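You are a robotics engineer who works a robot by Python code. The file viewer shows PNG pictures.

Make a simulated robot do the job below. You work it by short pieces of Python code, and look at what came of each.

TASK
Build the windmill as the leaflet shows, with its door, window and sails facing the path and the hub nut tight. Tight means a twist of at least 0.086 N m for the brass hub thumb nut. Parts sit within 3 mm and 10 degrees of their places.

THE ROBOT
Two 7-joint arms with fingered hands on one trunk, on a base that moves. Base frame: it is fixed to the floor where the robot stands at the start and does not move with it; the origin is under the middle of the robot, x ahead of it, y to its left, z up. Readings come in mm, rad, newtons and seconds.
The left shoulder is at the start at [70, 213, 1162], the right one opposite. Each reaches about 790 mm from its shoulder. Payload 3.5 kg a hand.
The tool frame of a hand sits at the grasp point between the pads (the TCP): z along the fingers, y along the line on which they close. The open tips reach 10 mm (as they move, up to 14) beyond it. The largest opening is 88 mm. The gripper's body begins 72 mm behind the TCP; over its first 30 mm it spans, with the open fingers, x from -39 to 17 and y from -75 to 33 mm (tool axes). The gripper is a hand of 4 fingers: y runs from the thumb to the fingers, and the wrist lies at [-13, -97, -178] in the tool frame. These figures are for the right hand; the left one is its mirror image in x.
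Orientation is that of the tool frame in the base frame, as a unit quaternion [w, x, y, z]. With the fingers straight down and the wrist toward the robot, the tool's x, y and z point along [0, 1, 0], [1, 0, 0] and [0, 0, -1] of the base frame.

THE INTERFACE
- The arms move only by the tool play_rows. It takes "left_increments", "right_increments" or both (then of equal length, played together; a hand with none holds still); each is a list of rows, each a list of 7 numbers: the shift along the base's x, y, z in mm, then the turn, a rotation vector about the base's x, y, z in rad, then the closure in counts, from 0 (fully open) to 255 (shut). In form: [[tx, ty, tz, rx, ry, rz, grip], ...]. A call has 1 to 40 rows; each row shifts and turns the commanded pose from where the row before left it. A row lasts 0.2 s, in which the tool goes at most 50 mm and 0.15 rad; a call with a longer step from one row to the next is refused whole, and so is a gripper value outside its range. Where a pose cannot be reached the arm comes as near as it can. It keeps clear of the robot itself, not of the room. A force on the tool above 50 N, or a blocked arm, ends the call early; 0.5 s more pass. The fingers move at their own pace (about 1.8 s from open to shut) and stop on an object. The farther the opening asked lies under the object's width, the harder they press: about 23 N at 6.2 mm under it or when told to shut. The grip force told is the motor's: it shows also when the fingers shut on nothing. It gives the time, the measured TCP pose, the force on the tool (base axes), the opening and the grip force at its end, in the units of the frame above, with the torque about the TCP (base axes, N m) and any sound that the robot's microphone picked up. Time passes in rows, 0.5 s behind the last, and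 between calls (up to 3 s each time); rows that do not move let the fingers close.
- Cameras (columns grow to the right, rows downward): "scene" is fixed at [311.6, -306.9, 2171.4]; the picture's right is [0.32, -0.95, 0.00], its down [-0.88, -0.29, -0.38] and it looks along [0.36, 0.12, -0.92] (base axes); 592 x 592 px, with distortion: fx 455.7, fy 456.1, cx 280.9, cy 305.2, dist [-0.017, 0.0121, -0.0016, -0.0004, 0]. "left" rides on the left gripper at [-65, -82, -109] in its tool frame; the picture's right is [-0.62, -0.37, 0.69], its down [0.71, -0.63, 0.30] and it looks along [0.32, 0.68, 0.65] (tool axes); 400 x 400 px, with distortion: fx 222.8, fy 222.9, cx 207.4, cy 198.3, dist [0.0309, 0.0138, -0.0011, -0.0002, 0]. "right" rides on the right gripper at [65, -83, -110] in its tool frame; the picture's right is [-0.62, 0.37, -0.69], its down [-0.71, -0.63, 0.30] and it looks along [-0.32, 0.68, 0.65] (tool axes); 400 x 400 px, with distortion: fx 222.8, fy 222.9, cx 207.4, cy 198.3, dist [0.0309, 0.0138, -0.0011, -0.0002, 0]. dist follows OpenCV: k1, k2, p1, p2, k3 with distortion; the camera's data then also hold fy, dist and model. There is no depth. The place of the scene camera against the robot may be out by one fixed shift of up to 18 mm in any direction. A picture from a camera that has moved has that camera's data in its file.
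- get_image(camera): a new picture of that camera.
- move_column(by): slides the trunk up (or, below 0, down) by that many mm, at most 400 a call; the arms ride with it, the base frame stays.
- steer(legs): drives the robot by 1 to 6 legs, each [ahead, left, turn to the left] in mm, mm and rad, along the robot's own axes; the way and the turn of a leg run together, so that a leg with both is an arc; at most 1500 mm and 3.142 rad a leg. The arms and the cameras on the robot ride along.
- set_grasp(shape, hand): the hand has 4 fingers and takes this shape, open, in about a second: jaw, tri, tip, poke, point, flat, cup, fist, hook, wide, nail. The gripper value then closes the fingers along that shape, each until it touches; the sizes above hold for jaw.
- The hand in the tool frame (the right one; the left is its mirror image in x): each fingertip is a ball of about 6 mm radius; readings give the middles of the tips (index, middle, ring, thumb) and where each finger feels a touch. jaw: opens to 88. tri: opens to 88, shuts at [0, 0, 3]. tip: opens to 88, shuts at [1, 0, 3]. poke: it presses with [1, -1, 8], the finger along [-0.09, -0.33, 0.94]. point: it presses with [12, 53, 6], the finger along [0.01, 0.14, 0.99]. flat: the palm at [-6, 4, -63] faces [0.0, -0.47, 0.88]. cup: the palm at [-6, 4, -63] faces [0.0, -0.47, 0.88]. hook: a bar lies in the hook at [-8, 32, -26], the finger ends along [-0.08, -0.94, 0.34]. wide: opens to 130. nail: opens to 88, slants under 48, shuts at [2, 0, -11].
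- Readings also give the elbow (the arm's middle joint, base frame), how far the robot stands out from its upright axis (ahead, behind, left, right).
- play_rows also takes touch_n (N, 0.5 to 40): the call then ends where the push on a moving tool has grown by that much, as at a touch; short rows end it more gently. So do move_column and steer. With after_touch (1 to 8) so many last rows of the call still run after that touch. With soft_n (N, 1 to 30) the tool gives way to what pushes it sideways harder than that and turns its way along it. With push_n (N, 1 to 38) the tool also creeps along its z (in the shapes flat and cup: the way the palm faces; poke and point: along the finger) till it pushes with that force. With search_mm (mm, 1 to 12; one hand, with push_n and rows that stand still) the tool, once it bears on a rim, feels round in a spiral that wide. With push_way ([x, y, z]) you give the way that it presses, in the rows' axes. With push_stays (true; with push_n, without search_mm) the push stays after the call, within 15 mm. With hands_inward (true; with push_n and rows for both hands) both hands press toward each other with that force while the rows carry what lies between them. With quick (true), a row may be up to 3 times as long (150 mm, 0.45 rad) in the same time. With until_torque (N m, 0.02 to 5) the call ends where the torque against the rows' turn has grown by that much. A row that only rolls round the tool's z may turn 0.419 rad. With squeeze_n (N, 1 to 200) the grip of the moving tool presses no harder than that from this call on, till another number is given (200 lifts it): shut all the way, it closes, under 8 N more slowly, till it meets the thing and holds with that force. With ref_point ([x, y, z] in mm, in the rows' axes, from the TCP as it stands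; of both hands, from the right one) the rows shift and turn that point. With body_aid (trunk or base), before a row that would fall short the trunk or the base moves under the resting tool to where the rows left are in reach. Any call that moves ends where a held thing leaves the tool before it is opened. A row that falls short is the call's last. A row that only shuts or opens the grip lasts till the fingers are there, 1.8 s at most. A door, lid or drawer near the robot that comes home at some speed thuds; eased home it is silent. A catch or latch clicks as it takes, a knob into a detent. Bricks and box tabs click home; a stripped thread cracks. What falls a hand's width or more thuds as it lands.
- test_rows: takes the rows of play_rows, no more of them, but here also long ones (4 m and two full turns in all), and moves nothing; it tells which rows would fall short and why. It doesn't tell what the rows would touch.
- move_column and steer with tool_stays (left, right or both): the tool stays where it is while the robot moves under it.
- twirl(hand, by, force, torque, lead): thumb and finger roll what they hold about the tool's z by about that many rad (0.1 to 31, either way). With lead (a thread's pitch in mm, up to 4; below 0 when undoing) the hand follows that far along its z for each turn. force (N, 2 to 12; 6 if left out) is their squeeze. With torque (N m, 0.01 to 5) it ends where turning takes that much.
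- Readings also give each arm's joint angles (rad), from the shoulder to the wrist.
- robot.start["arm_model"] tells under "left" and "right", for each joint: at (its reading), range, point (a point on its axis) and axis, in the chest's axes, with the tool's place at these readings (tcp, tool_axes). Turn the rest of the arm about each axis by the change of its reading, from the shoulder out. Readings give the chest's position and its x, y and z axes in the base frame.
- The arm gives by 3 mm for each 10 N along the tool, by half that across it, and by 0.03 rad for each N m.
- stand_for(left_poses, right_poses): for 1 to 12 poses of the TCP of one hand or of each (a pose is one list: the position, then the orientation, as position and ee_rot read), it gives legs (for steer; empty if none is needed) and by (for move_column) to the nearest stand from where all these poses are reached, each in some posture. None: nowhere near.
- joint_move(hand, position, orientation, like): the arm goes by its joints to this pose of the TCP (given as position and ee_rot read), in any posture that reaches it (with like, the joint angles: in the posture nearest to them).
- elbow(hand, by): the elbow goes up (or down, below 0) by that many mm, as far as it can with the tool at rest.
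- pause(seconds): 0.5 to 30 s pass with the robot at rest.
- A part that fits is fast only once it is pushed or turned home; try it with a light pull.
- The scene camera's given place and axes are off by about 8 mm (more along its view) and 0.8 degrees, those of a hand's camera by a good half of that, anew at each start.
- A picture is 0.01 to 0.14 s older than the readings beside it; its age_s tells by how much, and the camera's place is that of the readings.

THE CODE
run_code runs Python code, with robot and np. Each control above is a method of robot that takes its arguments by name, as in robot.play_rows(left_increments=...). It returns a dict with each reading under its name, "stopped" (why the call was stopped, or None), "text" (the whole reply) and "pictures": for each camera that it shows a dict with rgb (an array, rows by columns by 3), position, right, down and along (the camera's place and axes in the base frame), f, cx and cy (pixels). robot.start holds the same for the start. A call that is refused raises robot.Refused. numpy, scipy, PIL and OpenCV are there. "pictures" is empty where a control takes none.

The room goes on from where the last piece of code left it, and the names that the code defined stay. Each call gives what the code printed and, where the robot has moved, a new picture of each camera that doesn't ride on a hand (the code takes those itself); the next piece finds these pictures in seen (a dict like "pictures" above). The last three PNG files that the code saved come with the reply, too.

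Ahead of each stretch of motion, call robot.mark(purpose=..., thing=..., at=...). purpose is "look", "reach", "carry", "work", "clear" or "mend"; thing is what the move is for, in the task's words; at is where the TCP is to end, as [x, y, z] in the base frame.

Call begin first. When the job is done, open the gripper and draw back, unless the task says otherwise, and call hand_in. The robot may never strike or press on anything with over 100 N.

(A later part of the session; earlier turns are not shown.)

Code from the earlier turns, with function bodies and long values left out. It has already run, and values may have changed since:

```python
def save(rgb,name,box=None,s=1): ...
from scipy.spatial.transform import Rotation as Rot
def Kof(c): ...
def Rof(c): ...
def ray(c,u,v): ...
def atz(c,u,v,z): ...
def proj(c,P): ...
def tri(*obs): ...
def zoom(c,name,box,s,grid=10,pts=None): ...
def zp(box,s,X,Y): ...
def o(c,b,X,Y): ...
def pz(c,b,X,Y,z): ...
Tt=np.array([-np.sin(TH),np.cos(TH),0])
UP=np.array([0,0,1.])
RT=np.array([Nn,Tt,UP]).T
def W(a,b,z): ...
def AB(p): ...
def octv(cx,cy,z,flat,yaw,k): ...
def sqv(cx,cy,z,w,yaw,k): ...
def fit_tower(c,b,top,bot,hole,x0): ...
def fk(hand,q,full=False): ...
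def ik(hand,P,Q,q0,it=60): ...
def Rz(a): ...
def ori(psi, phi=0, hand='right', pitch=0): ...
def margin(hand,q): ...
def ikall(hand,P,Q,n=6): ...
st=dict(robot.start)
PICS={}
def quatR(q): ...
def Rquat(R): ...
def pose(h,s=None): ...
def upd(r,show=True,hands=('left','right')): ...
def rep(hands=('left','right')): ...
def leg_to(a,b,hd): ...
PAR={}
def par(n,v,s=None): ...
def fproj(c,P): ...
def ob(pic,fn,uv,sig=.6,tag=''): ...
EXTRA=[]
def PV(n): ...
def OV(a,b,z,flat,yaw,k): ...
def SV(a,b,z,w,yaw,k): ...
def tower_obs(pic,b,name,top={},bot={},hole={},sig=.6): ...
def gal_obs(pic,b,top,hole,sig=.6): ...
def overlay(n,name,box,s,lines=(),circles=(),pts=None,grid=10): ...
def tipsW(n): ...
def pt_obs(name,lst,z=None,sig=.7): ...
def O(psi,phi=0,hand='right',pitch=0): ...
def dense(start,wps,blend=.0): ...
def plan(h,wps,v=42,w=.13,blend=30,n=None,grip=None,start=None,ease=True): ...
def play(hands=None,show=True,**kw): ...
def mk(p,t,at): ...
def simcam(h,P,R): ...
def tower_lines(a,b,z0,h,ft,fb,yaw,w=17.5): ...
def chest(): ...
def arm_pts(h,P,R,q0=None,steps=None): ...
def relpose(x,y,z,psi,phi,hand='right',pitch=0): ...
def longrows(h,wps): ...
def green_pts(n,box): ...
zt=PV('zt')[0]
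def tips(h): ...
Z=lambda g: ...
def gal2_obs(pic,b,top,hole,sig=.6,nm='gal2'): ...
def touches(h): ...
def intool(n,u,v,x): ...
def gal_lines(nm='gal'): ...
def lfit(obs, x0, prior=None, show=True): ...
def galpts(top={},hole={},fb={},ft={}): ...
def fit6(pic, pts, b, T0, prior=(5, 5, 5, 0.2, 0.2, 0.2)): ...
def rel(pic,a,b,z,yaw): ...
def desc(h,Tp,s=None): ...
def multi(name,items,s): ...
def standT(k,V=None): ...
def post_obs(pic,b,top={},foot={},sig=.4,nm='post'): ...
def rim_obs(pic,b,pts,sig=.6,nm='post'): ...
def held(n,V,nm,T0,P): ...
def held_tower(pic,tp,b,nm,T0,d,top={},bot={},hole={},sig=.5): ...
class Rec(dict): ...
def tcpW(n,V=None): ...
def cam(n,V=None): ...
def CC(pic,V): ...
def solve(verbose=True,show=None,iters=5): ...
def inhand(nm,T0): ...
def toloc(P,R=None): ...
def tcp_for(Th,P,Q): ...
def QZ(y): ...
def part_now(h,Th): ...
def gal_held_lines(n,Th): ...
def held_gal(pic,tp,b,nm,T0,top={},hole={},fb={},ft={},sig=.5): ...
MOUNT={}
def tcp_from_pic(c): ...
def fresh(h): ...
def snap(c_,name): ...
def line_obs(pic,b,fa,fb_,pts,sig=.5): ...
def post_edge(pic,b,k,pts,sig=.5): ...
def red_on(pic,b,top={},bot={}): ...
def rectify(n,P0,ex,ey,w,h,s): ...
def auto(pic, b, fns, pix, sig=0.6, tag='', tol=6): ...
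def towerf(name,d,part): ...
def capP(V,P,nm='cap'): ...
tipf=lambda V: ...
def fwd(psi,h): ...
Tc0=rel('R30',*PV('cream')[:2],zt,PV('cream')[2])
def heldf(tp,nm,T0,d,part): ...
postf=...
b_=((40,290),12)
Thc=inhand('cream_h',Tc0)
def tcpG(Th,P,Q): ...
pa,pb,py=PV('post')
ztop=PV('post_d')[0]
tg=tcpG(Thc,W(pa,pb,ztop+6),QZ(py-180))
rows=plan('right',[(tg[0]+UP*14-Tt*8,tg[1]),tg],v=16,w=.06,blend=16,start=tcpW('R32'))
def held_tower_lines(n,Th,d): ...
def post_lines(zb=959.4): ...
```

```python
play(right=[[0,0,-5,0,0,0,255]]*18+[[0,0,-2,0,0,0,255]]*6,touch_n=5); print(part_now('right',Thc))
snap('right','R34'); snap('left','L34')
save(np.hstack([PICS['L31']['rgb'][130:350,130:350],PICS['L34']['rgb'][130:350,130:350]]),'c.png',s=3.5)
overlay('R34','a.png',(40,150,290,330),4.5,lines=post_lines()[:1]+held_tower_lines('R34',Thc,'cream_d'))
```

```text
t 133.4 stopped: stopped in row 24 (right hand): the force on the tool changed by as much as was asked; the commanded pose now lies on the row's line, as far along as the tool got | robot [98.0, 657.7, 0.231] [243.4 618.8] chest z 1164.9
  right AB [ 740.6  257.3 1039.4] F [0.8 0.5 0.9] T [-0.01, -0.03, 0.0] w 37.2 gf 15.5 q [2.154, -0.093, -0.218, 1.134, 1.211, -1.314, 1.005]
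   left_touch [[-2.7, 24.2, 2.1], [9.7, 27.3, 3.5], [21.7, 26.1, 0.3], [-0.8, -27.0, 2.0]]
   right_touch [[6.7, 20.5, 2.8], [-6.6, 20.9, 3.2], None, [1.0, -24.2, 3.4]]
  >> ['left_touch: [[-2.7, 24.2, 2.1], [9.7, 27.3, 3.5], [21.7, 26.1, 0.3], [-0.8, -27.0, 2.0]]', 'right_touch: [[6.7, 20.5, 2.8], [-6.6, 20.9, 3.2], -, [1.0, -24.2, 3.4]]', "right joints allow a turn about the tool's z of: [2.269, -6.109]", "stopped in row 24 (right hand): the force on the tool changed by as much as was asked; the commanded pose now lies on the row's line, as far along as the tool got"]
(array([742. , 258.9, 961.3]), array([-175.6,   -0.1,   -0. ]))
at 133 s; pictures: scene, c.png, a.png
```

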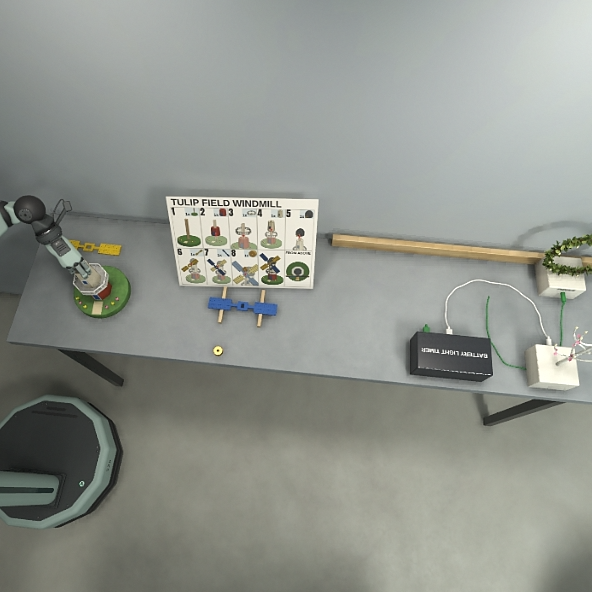

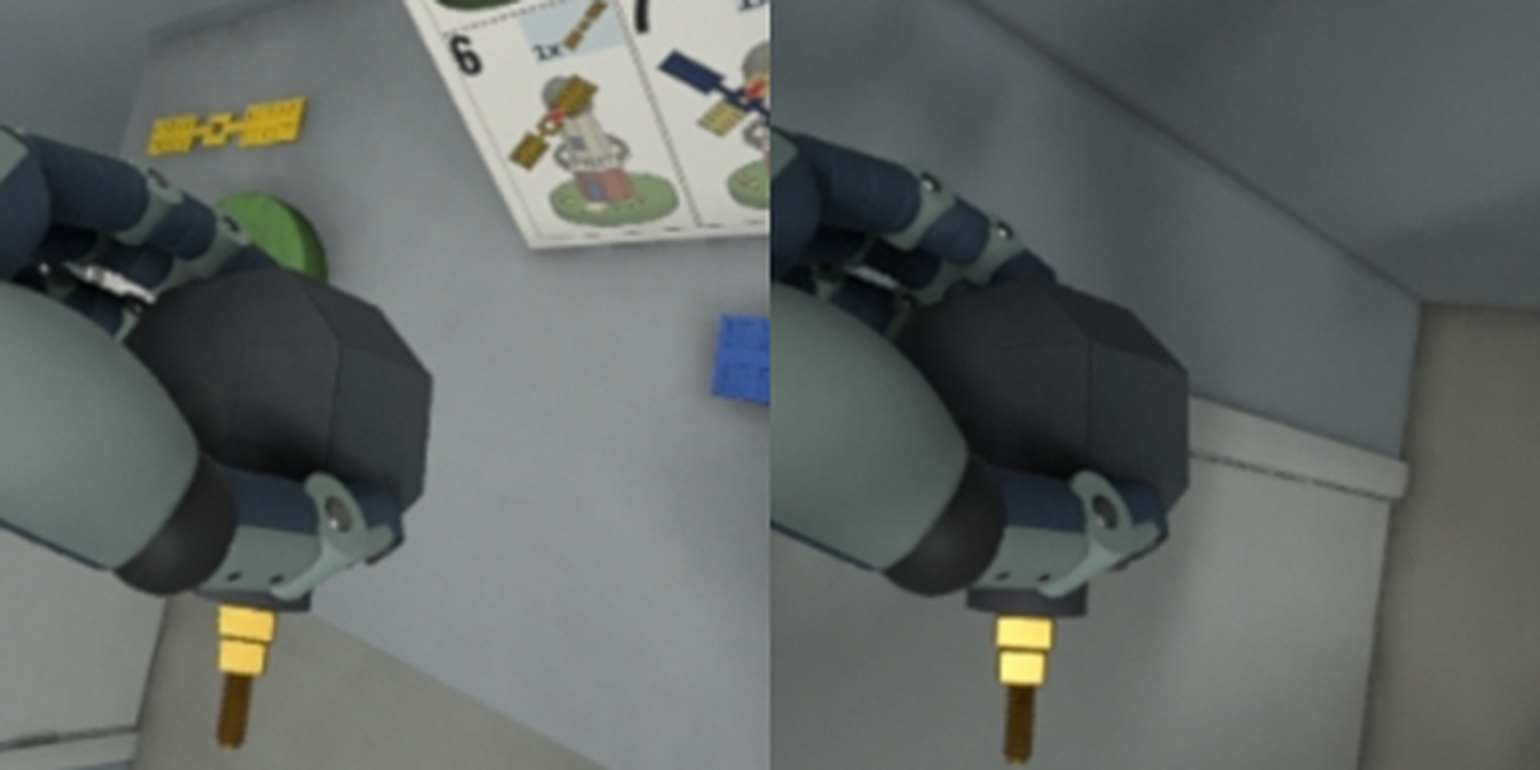

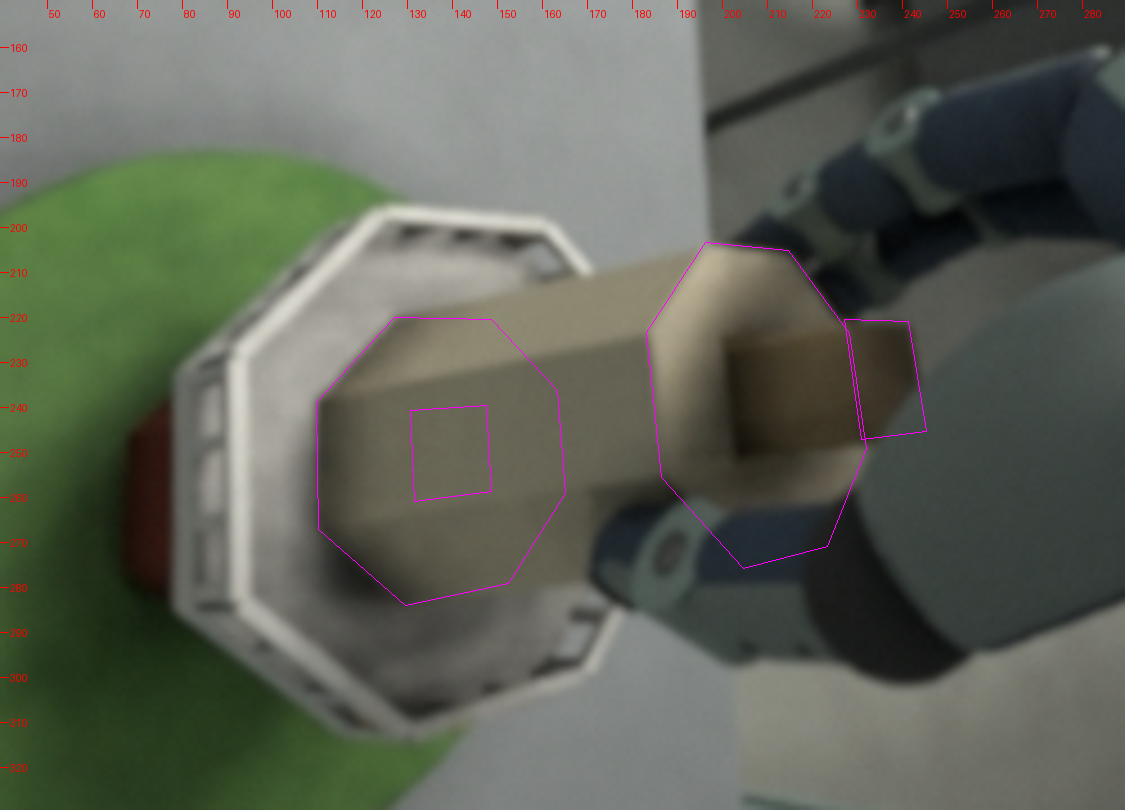

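```python
zoom(PICS['L22'],'a.png',(225,185,325,275),11)
zoom(PICS['L27'],'b.png',(215,100,380,225),7)
zoom(PICS['R15'],'c.png',(30,300,100,400),10)
print(PV('yel far-right'),PV('yel near-right'),AB(atz(cam('S16'),*zp((5,222),9,755,226),866)),PV('bluehole'))
for hd,y_ in (('right',None),):
    q,ok,pts=arm_pts('right',W(900,347,875),O(0,0),[2.3,.6,.7,1.5,.8,0,0]); print(ok,q,pts[3:])
```

```text
[915.2 242.4 863.9] [879.8 243.  864.2] [897.9 348.7 866. ] [ 737.8 -184.7  878.9]
True [ 1.9  0.5  0.5  1.3  0.4 -0.  -0.6] [[ 578.8  283.2 1231.6]
 [ 759.5  334.5 1110.4]
 [ 803.2  334.4 1052.8]
 [ 836.3  334.3 1008.9]]
at 133 s; pictures: a.png, b.png, c.png
```

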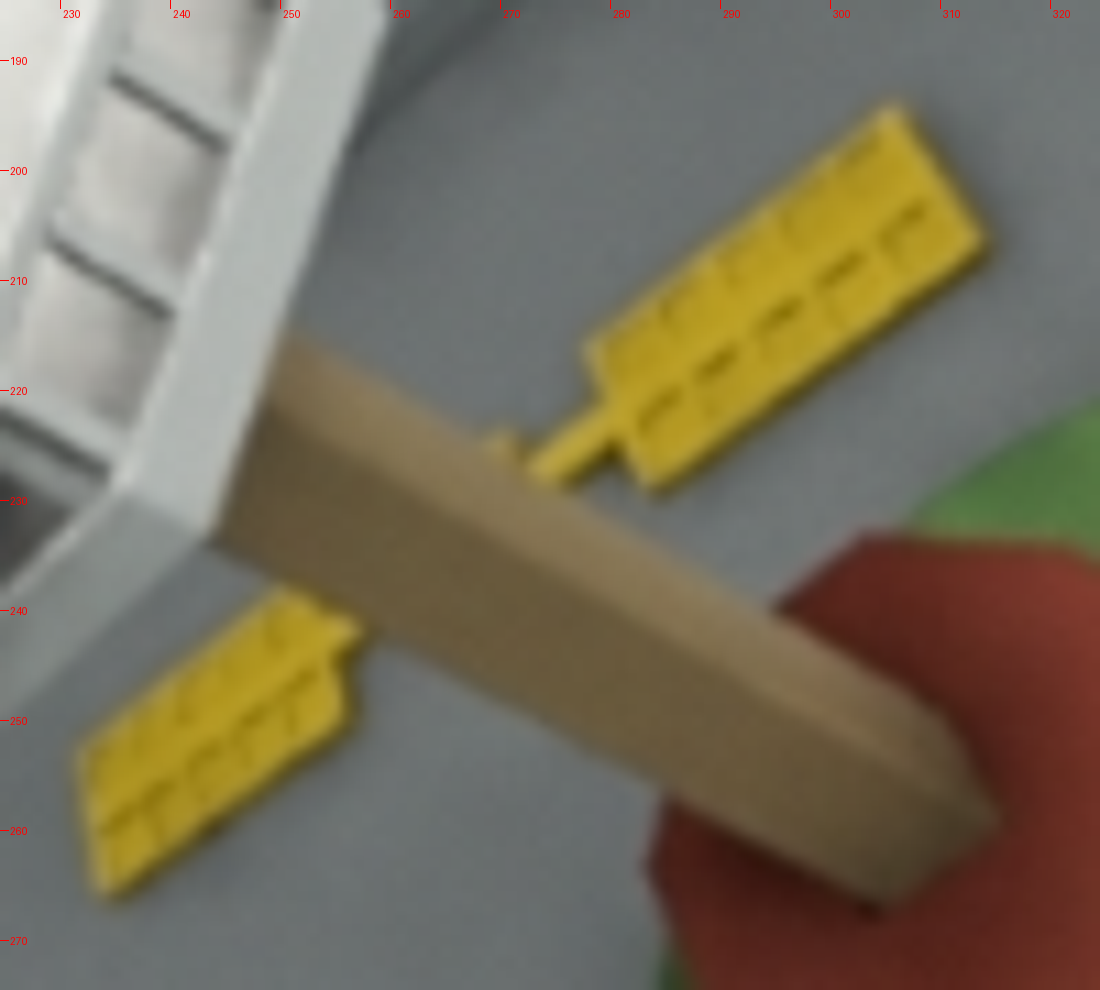

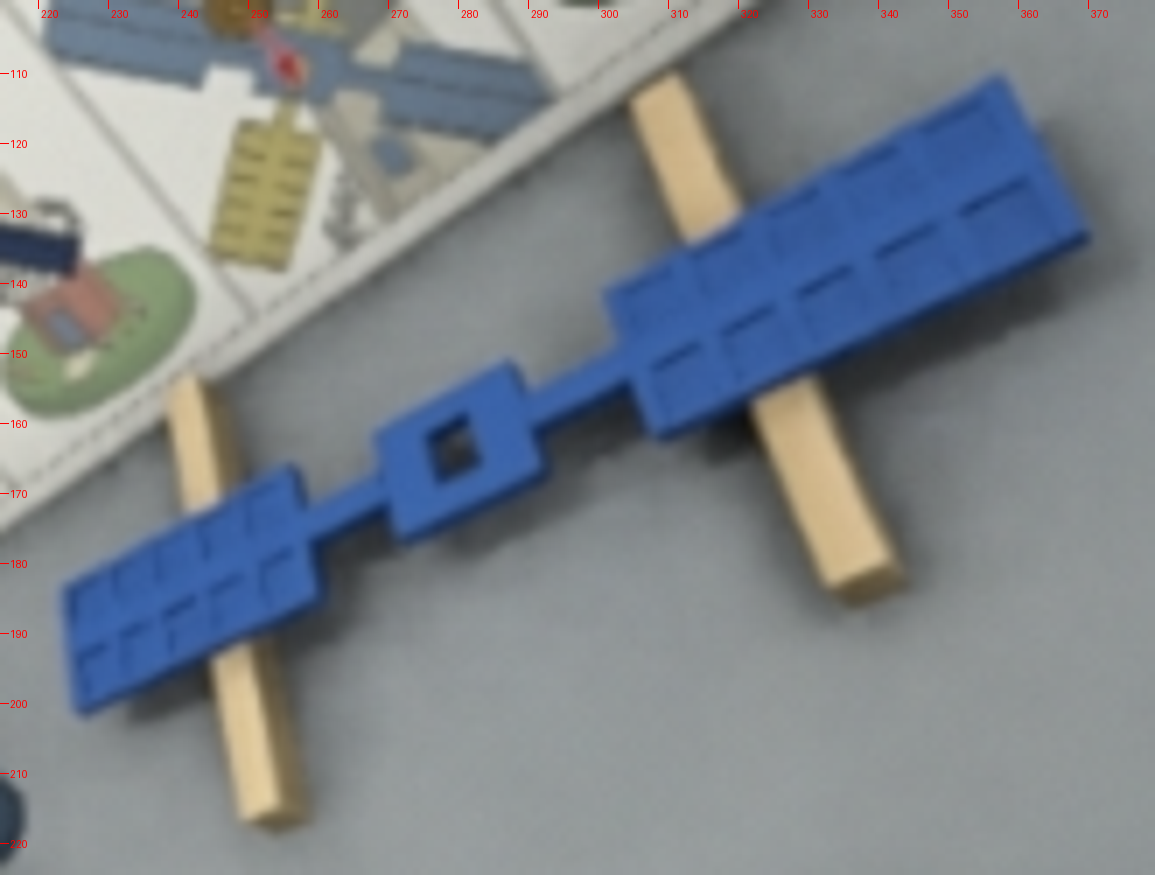

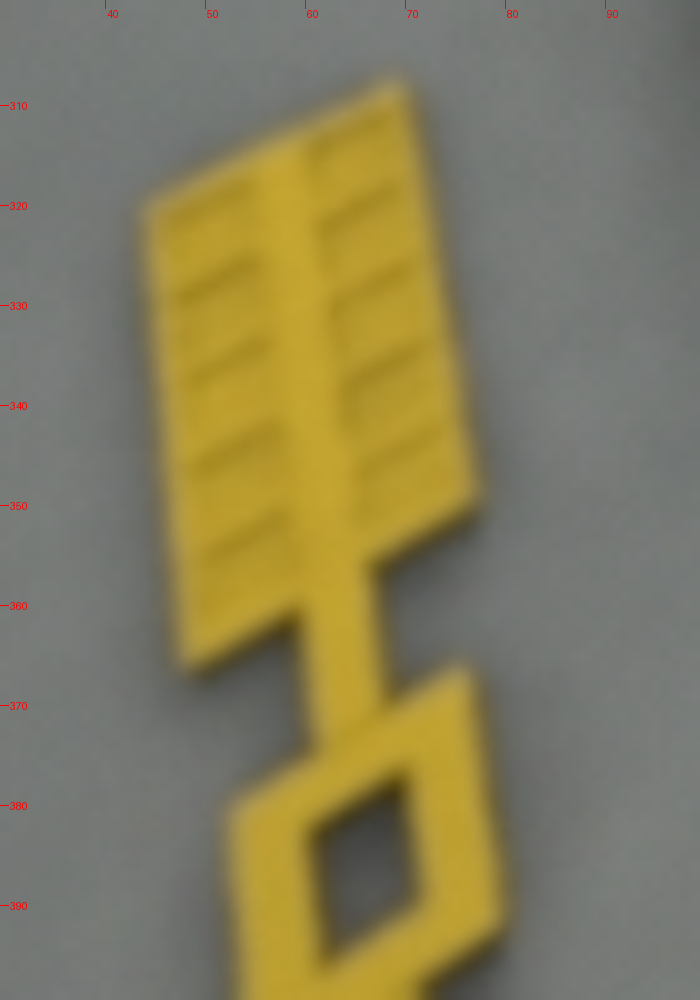

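```python
p,R=pose('right'); mk('clear','cream upper tower',W(800,330,1110))
play(right=[Z(70)],show=False); print(st['right_gripper_width'])
w1=(p+UP*55,R); w2=(W(800,335,1110),O(-60,0)); w3=(W(885,349,1010),O(0,0)); w4=(W(898,349,930),O(0,0))
rows=plan('right',[w1,w2,w3],blend=30,grip=70); t=robot.test_rows(right_increments=rows)['text']; print(len(rows),t)
# arm clearance from the mill along the way
q=np.array(st['right_joint angles']); P,Q=pose('right')
for i,r_ in enumerate(rows):
    P=P+np.array(r_[:3]); Q=Rot.from_rotvec(r_[3:6]).as_matrix()@Q; q,ok,pts=arm_pts('right',P,Q,q)
    if i%2==0: print(i,ok,AB(P),pts[3],pts[4],pts[5],AB(P+Q@MOUNT['right'][0]))
```

```text
64.1
20 every row is in reach
right fingertips at the last pose, as now bent (base frame): [[819.0, 555.0, 1007.0], [822.0, 542.0, 1007.0], [783.0, 518.0, 1058.0], [746.0, 531.0, 1007.0]]
0 True [ 739.7  256.1 1058.9] [ 576.9  435.5 1303.7] [ 783.8  397.2 1228.2] [ 803.3  328.2 1237.5] [ 850.   271.3 1164.3]
2 True [ 749.9  269.5 1096.8] [ 559.8  450.7 1328.3] [ 772.2  420.3 1266. ] [ 796.1  352.8 1276. ] [ 853.8  305.7 1203.7]
4 True [ 762.4  285.8 1100.1] [ 539.7  444.9 1356.1] [ 751.1  443.1 1283.5] [ 782.6  378.1 1279.7] [ 851.7  347.3 1208.6]
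6 True [ 774.9  302.1 1103.4] [ 520.3  438.7 1377.7] [ 728.1  455.3 1297.1] [ 767.7  396.5 1282.8] [ 843.6  384.3 1213.2]
8 True [ 787.3  318.5 1106.7] [ 503.   431.2 1394. ] [ 707.2  459.1 1307.6] [ 753.1  407.9 1285.5] [ 830.9  415.4 1217.3]
10 True [ 800.5  333.7 1107.6] [ 489.9  420.5 1405. ] [ 691.2  454.5 1314.2] [ 741.7  411.4 1285.5] [ 816.2  438.5 1218.5]
12 True [ 820.6  338.4 1085.7] [ 495.1  401.4 1401.7] [ 691.8  432.9 1300.3] [ 743.7  398.5 1263.5] [ 808.9  443.7 1196.6]
14 True [ 841.6  341.8 1061.1] [ 506.3  380.5 1391.7] [ 699.4  405.3 1282. ] [ 751.8  380.4 1238.9] [ 803.3  440.7 1172. ]
16 True [ 862.5  345.3 1036.5] [ 521.1  359.3 1375. ] [ 712.5  374.5 1260.7] [ 765.9  359.6 1214.3] [ 800.3  431.1 1147.4]
18 True [ 881.3  348.4 1014.3] [ 537.1  341.9 1353.3] [ 728.7  346.  1238.3] [ 784.   340.1 1192.1] [ 801.1  417.6 1125.2]
at 135 s; pictures: scene
```

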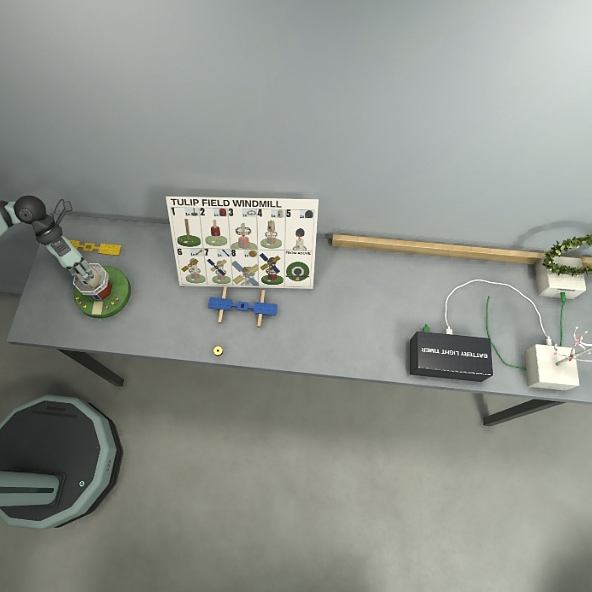

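```python
mk('reach','yellow sail',W(898,349,872))
play(right=rows)
upd(robot.set_grasp(shape='nail',hand='right'),False); print(st['right_fingertips'],st['right_gripper_width'])
play(right=plan('right',[toloc(W(898,349,925),O(0,0))],v=25,grip=135)); print(st['right_fingertips'],AB(st['right_elbow']))
snap('right','R35'); save(PICS['R35']['rgb'],'a.png',s=2.5); zoom(PICS['R35'],'b.png',(110,170,260,320),7)
```

```text
t 139.3 stopped: None | robot [98.0, 657.7, 0.231] [243.4 618.8] chest z 1163.9
  right AB [ 885.9  350.3 1008.9] F [ 0.5 -0.7  0.3] T [-0.02, 0.01, 0.01] w 64.0 gf 0.0 q [2.368, 0.223, 0.04, 1.475, 0.072, -0.243, -0.229]
   left_touch [[-2.9, 23.5, 2.5], [8.6, 28.3, 3.3], [22.7, 25.0, 0.9], [0.1, -26.8, 2.4]]
  >> ['left_touch: [[-2.9, 23.5, 2.5], [8.6, 28.3, 3.3], [22.7, 25.0, 0.9], [0.1, -26.8, 2.4]]', "right joints allow a turn about the tool's z of: [1.745, -1.222]"]
[[-0.6, 46.6, 2.8], [-8.2, -2.9, -37.4], [-19.9, -5.5, -46.9], [0.0, -49.9, 0.7]] 80.5
t 141.7 stopped: None | robot [98.0, 657.7, 0.231] [243.4 618.8] chest z 1163.9
  right AB [896.3 347.4 925.6] F [ 0.2  0.1 -0.2] T [0.02, -0.01, -0.01] w 42.6 gf 0.1 q [2.154, 0.225, 0.051, 1.396, 0.04, -0.11, -0.232]
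   left_touch [[-3.1, 22.9, 3.6], [8.2, 27.6, 2.7], [22.6, 26.2, -0.2], [1.0, -27.4, 2.4]]
  >> ['left_touch: [[-3.1, 22.9, 3.6], [8.2, 27.6, 2.7], [22.6, 26.2, -0.2], [1.0, -27.4, 2.4]]', "right joints allow a turn about the tool's z of: [1.396, -1.222]"]
[[0.5, 27.5, -11.2], [-8.0, -3.7, -40.0], [-19.9, -5.5, -46.9], [0.2, -27.6, -12.5]] [ 573.4  341.7 1297.3]
at 142 s; pictures: scene, a.png, b.png
```

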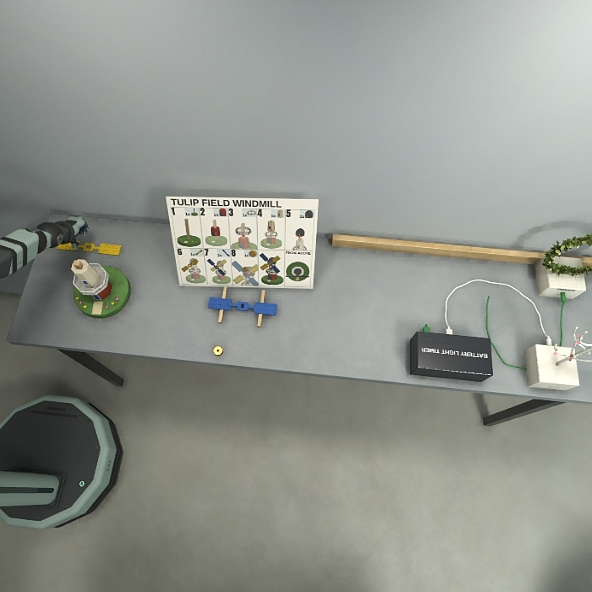

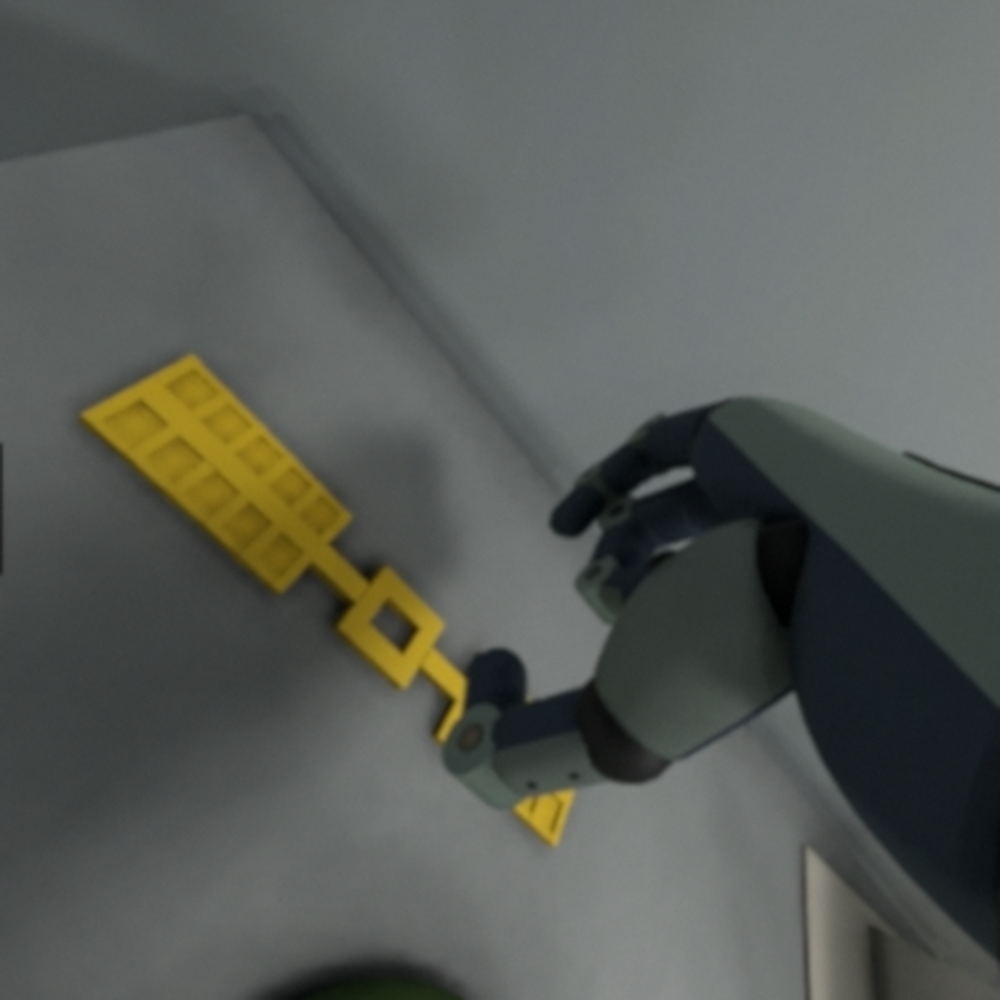

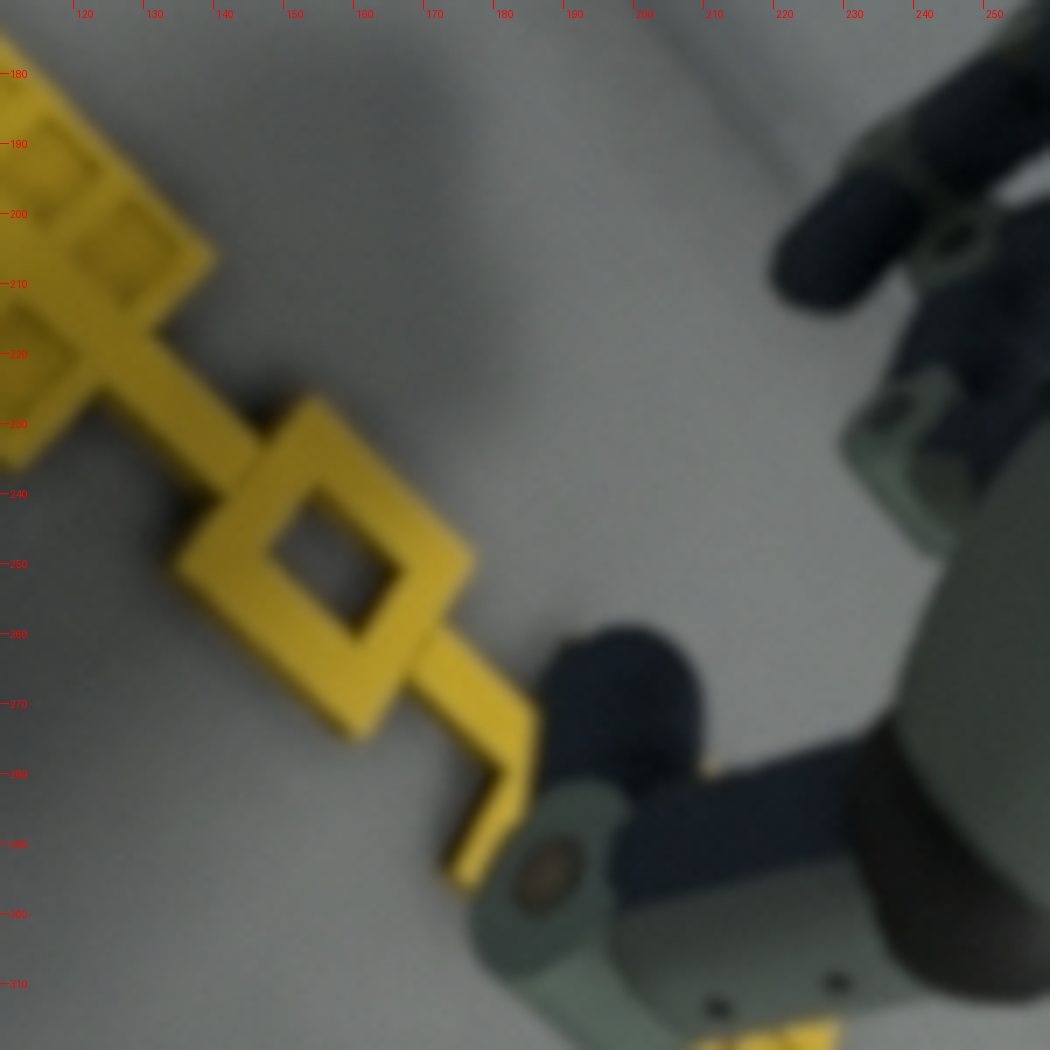

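```python
# sail frame: x across the sail (table a), y along it (table b), z up, origin under the hub's middle
par('sail_d',[28,32,6,33,105,17.5,4.5],[5,5,3,5,5,5,3])  # hub width(x), hub length(y), hub thickness, blade start, blade end, blade half width, blade thickness
par('yel',[898,349,0]); par('yel_w',[14]); par('blu',[738,-185,0,12]); par('blu_w',[11])
def sailP(V,key,wn):
    d=V['sail_d']; kind,sx,sy=key
    if kind=='hub': return np.array([sx*d[0]/2,sy*d[1]/2,d[2]])
    if kind=='hub0': return np.array([sx*d[0]/2,sy*d[1]/2,0])
    if kind=='hole': return np.array([sx*V[wn][0]/2,sy*V[wn][0]/2,d[2]])
    if kind=='in': return np.array([sx*d[5],sy*d[3],d[6]])
    if kind=='out': return np.array([sx*d[5],sy*d[4],d[6]])
SK=[(k,sx,sy) for k in('hub','hole','in','out') for sx in(1,-1) for sy in(1,-1)]
def sailf(nm): return {k:(lambda V,k=k:W(V[nm][0],V[nm][1],V['zt'][0]+(V[nm][3] if len(V[nm])>3 else 0))+QZ(V[nm][2])@sailP(V,k,nm+'_w')) for k in SK}
Y_=sailf('yel'); B_=sailf('blu')
def sob(pic,b,F,d,sig=.5):
    for k,p in d.items(): ob(pic,F[k],zp(*b,*p),sig,'sail'+str(k))
b_=((110,170),7)
sob('R35',b_,Y_,{('hub',1,1):(315,390),('hub',1,-1):(481,557),('hub',-1,-1):(361,742),('hub',-1,1):(170,567),('hole',1,1):(318,483),('hole',1,-1):(407,573),('hole',-1,-1):(358,645),('hole',-1,1):(266,553),('in',1,1):(220,258),('in',-1,1):(12,472),('in',-1,-1):(449,876)})
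sob('R35',((0,0),2.5),Y_,{('out',1,1):(194,352),('out',-1,1):(80,414),('out',-1,-1):(557,846)},.7)
b_=((30,300),10)
sob('R15',b_,Y_,{('out',-1,-1):(405,70),('out',1,-1):(136,208),('in',-1,-1):(484,500),('in',1,-1):(180,675),('hub',-1,-1):(470,655),('hub',1,-1):(222,808),('hub',-1,1):(513,928),('hole',-1,-1):(408,765),('hole',1,-1):(303,833),('hole',-1,1):(427,905),('hole',1,1):(322,970)},.6)
b_=((225,185),11)
sob('L22',b_,Y_,{('out',1,-1):(897,98),('out',-1,-1):(992,238),('in',1,-1):(582,345),('in',-1,-1):(652,492),('out',1,1):(73,752),('out',-1,1):(103,900)},.6)
b_=((215,100),7)
sob('L27',b_,B_,{('out',1,-1):(1001,70),('out',-1,-1):(1088,228),('in',1,-1):(602,292),('in',-1,-1):(655,432),('hub',1,-1):(512,358),('hub',-1,-1):(545,462),('hub',-1,1):(395,537),('hub',1,1):(371,435),('hole',1,-1):(469,410),('hole',-1,-1):(482,459),('hole',-1,1):(437,483),('hole',1,1):(426,432),('in',1,1):(292,462),('in',-1,1):(318,595),('out',1,1):(59,588),('out',-1,1):(76,711)},.5)
for k,n_ in {('out',1,1):'blue far-left',('out',-1,1):'blue near-left',('out',1,-1):'blue far-right',('out',-1,-1):'blue near-right'}.items(): EXTRA.append(lambda V,k=k,n_=n_:(B_[k](V)-RT@V[n_])/.7)
solve(show=['c_right','zt','yel','yel_w','blu','blu_w','sail_d','p_R35'])
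print(AB(tcpW('R35')[0]))
```

```text
c_right [ 0.12 -0.18 -0.4 ] [-2.5  1.8 -2. ] sd [0.08 0.08 0.09] [0.5 0.5 0.6]
zt [860.1] sd [0.4]
yel [898.1 347.7  -1. ] sd [0.9 0.9 0.2]
yel_w [13.9] sd [0.3]
blu [ 738.1 -185.6   -0.7   12.3] sd [0.8 0.7 0.2 1. ]
blu_w [11.] sd [0.6]
sail_d [ 28.7  32.5   6.1  36.1 105.   18.2   5.4] sd [0.4 0.4 0.8 0.2 0.3 0.2 0.8]
p_R35 [-0.03  0.01  0.03] [-0.1 -0.   0.2] sd [0.11 0.11 0.11] [0.6 0.6 0.6]
rms 0.69 worst [('R35', "sail('hole', 1, -1)", [-0.3, -2.5]), ('R35', "sail('hole', -1, 1)", [0.0, 2.2]), ('R35', "sail('hole', 1, 1)", [1.8, -0.2]), ('R35', "sail('hole', -1, -1)", [-1.8, -0.2]), ('R15', "sail('hole', -1, 1)", [0.5, -2.0])]
[897.1 348.4 925. ]
at 142 s; pictures: none, as the robot has not moved
```

```python
par('yel_w',[11,17]); par('blu_w',[13,10])
_sp=sailP
def sailP(V,key,wn):
    if key[0]=='hole': return np.array([key[1]*V[wn][0]/2,key[2]*V[wn][1]/2,V['sail_d'][2]])
    return _sp(V,key,wn)
solve(show=['zt','yel','yel_w','blu','blu_w','sail_d','p_R35'])
ya,yb,yy=PV('yel'); Rg=O(yy,0); tgt=W(ya,yb,zt+3)-Rg@np.array([.3,0,0])
rows=plan('right',[(tgt+UP*12,Rg),(tgt,Rg)],v=16,blend=10,start=tcpW('R35'),grip=138)
mk('reach','yellow sail',tgt-UP*6)
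print(AB(tgt),len(rows),robot.test_rows(right_increments=rows)['text'])
```

```text
zt [860.1] sd [0.4]
yel [898.  347.7  -1. ] sd [0.9 0.9 0.2]
yel_w [11.5 16.6] sd [0.4 0.4]
blu [ 738.1 -185.6   -0.7   12.2] sd [0.8 0.7 0.2 1. ]
blu_w [12.7 10. ] sd [0.9 0.7]
sail_d [ 28.7  32.5   6.   36.1 105.   18.2   5.4] sd [0.4 0.4 0.8 0.2 0.3 0.2 0.8]
p_R35 [-0.04  0.02  0.04] [-0.1 -0.   0.2] sd [0.11 0.11 0.11] [0.6 0.6 0.6]
rms 0.61 worst [('L9', 'gal3 top1', [-0.1, 1.6]), ('R15', 'post top0', [-0.7, -0.9]), ('L9', 'gal3 top4', [-1.2, -0.7]), ('L21', 'post top2', [0.6, -0.6]), ('L9', 'gal3 top5', [0.9, 0.6])]
[898.  347.4 863.3] 6 every row is in reach
right fingertips at the last pose, as now bent (base frame): [[823.0, 545.0, 875.0], [795.0, 531.0, 904.0], [795.0, 518.0, 911.0], [769.0, 534.0, 876.0]]
at 142 s; pictures: scene
```

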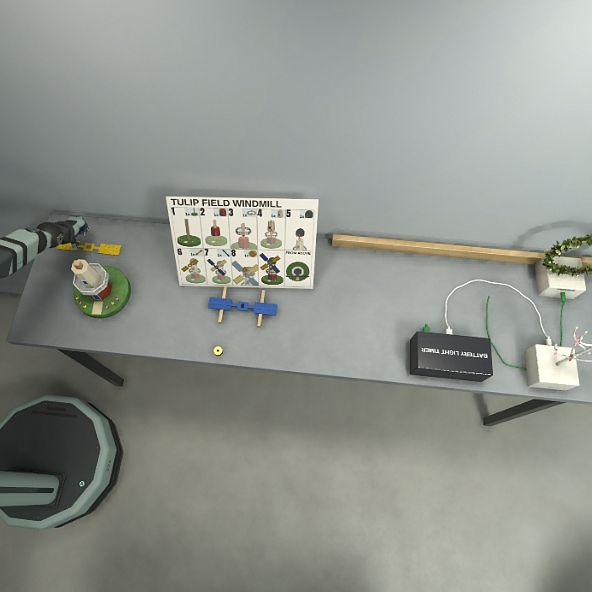

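```python
tgt=W(ya,yb,zt+0.5)-Rg@np.array([.3,0,0])
play(right=plan('right',[(tgt+UP*12,Rg),(tgt,Rg)],v=16,blend=10,start=tcpW('R35'),grip=138)); print(tips('right'))
snap('right','R36')
def sail_lines(F):
    V={n:PAR[n]['v'] for n in PAR}; cyc=[(1,1),(1,-1),(-1,-1),(-1,1),(1,1)]
    return [[F[(k,)+c](V) for c in cyc] for k in('hub','hole')]+[[F[k](V) for k in [('in',1,s),('out',1,s),('out',-1,s),('in',-1,s),('in',1,s)]] for s in(1,-1)]
overlay('R36','a.png',(140,170,290,320),7,lines=sail_lines(Y_),circles=[(p,6) for p in tipsW('R36')[[0,3]]])
```

```text
t 143.4 stopped: None | robot [98.0, 657.7, 0.231] [243.4 618.8] chest z 1163.9
  right AB [896.7 346.8 860.6] F [ 0.  -0.4  0. ] T [0.0, 0.02, 0.03] w 40.4 gf 0.1 q [1.984, 0.223, 0.063, 1.321, 0.021, -0.014, -0.218]
   left_touch [[-2.8, 22.4, 3.3], [7.9, 28.3, 4.0], [23.0, 25.5, -0.1], [0.5, -26.6, 1.4]]
  >> ['left_touch: [[-2.8, 22.4, 3.3], [7.9, 28.3, 4.0], [23.0, 25.5, -0.1], [0.5, -26.6, 1.4]]', "right joints allow a turn about the tool's z of: [1.222, -1.047]"]
[[922.7 346.8 872.3]
 [892.4 340.  899.9]
 [890.7 327.1 907.5]
 [871.6 347.  872.9]]
at 143 s; pictures: scene, a.png
```

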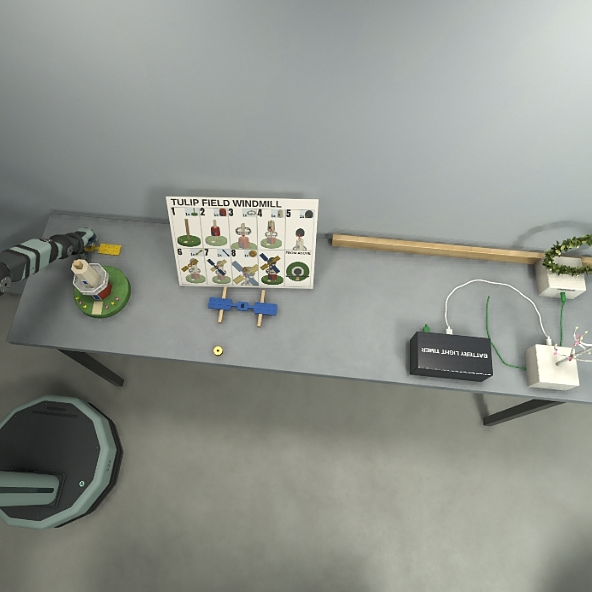

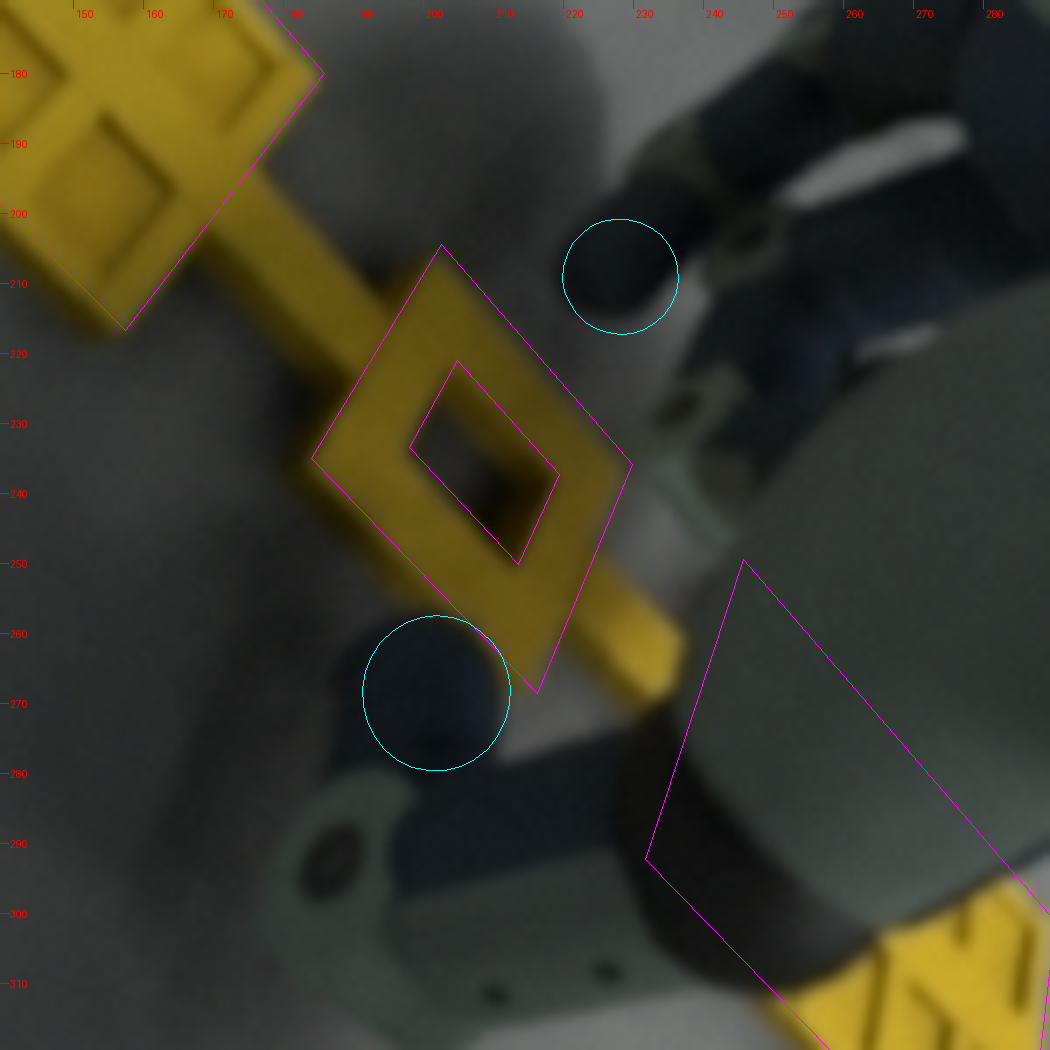

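```python
play(right=[Z(138)]*5,push_n=3); print(tips('right'),touches('right'))
```

```text
t 144.7 stopped: None | robot [98.0, 657.7, 0.231] [243.4 618.8] chest z 1164.0
  right AB [897.5 347.4 854.9] F [ 0.2 -0.6  0. ] T [-0.01, 0.0, 0.0] w 40.6 gf 0.1 q [1.969, 0.223, 0.065, 1.309, 0.019, -0.009, -0.218]
   left_touch [[-2.6, 23.7, 3.2], [7.8, 28.1, 3.4], [21.3, 26.2, -0.1], [1.5, -27.2, 1.4]]
   right_touch [[4.3, 24.1, -3.9], None, None, None]
  >> ['left_mean force: [-0.08, -0.12, -0.75]', 'left_touch: [[-2.6, 23.7, 3.2], [7.8, 28.1, 3.4], [21.3, 26.2, -0.1], [1.5, -27.2, 1.4]]', 'right_mean force: [0.14, -0.07, 0.02]', 'right_touch: [[4.3, 24.1, -3.9], -, -, -]', "right joints allow a turn about the tool's z of: [1.222, -1.047]"]
[[923.5 347.4 866.7]
 [893.1 340.7 894.2]
 [891.3 327.7 901.8]
 [872.4 347.7 867.1]] [[921.6, 351.3, 859.0], None, None, None]
at 145 s; pictures: scene
```

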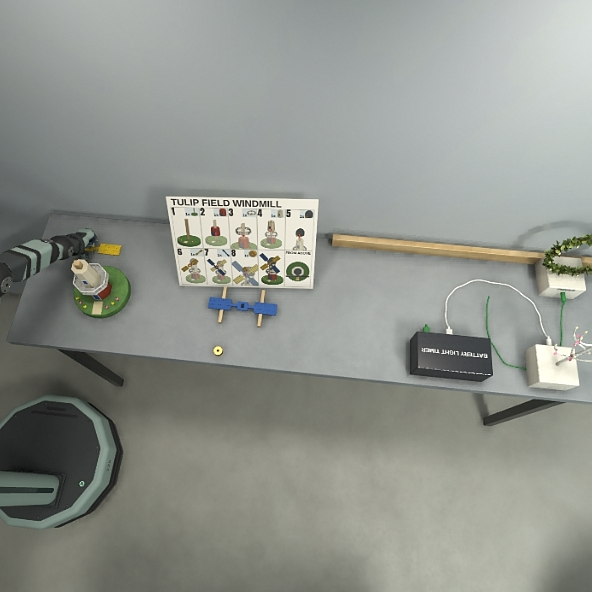

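```python
play(right=[Z(138)]*3+[Z(255)]*3,push_n=3,squeeze_n=5); print(tips('right'),st['right_fingertips'],touches('right'))
snap('right','R37'); overlay('R37','a.png',(140,170,290,320),7,lines=sail_lines(Y_),circles=[(p,6) for p in tipsW('R37')[[0,3]]])
```

```text
t 146.6 stopped: None | robot [98.0, 657.7, 0.231] [243.4 618.8] chest z 1164.0
  right AB [897.9 347.1 854.4] F [ 0.6 -0.1  3.6] T [0.03, -0.03, -0.02] w 25.7 gf 5.0 q [1.965, 0.223, 0.065, 1.306, 0.017, -0.005, -0.218]
   left_touch [[-3.4, 23.2, 2.5], [8.8, 27.6, 2.3], [22.2, 25.2, -0.6], [-0.7, -27.5, 1.4]]
   right_touch [[3.7, 14.4, -6.9], None, None, [1.6, -15.1, -11.0]]
  >> ['left_mean force: [-0.19, 0.18, -0.7]', 'left_touch: [[-3.4, 23.2, 2.5], [8.8, 27.6, 2.3], [22.2, 25.2, -0.6], [-0.7, -27.5, 1.4]]', 'right_mean force: [0.8, 0.32, 2.57]', 'right_touch: [[3.7, 14.4, -6.9], -, -, [1.6, -15.1, -11.0]]', "right joints allow a turn about the tool's z of: [1.222, -1.047]"]
[[913.9 348.8 865.2]
 [894.3 339.8 894.2]
 [891.7 327.4 901.3]
 [876.7 349.  866.2]] [[1.9, 16.0, -10.7], [-7.5, -3.2, -39.8], [-19.9, -5.5, -46.9], [1.5, -21.1, -11.9]] [[912.3, 350.6, 861.4], None, None, [882.8, 349.0, 865.3]]
at 147 s; pictures: scene, a.png
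```

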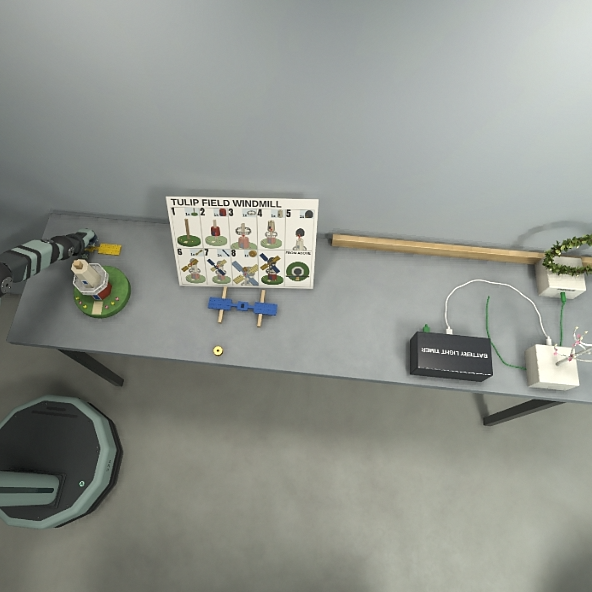

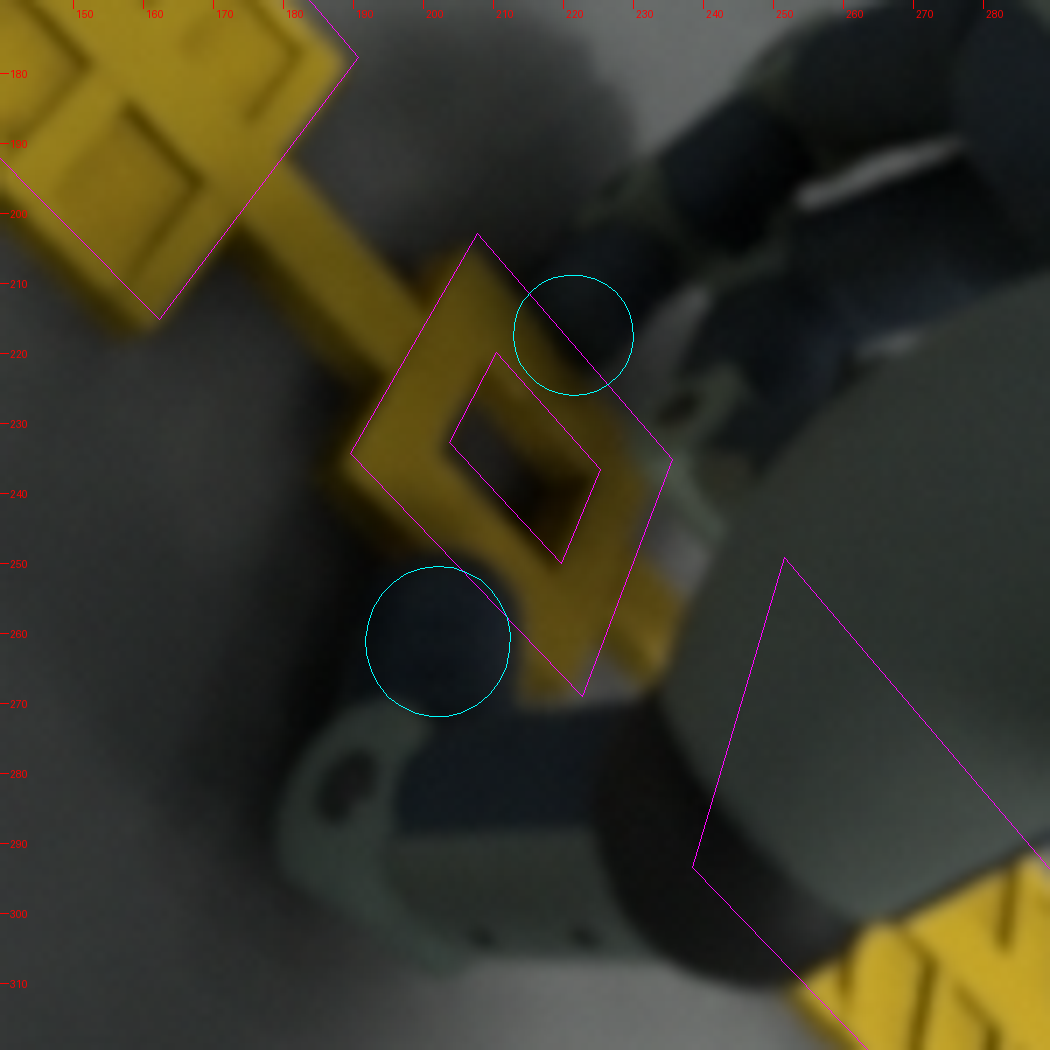

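```python
mk('carry','yellow sail',W(880,349,1120))
play(right=[[0,0,4,0,0,0,255],[0,0,8,0,0,0,255],[0,0,8,0,0,0,255]]); print(st['right_fingertips'])
snap('right','R38'); im=np.hstack([PICS['R37']['rgb'],PICS['R38']['rgb']]); save(np.clip((im/255.)**.6*255,0,255),'a.png',s=2)
```

```text
t 147.7 stopped: None | robot [98.0, 657.7, 0.231] [243.4 618.8] chest z 1163.9
  right AB [897.2 346.3 874.2] F [ 0.2 -0.3 -0.5] T [-0.04, -0.03, 0.01] w 23.2 gf 5.0 q [2.018, 0.223, 0.059, 1.337, 0.026, -0.03, -0.216]
   left_touch [[-2.9, 23.9, 3.6], [9.0, 28.1, 2.8], [23.0, 25.5, 0.0], [-0.2, -27.9, 2.2]]
   right_touch [[0.4, 14.0, -9.5], None, None, [1.0, -14.0, -7.8]]
  >> ['left_touch: [[-2.9, 23.9, 3.6], [9.0, 28.1, 2.8], [23.0, 25.5, 0.0], [-0.2, -27.9, 2.2]]', 'right_touch: [[0.4, 14.0, -9.5], -, -, [1.0, -14.0, -7.8]]', "right joints allow a turn about the tool's z of: [1.396, -1.047]"]
[[1.9, 16.0, -10.7], [-7.2, -3.2, -46.7], [-20.6, -5.4, -53.4], [1.8, -18.8, -11.5]]
at 148 s; pictures: scene, a.png
```

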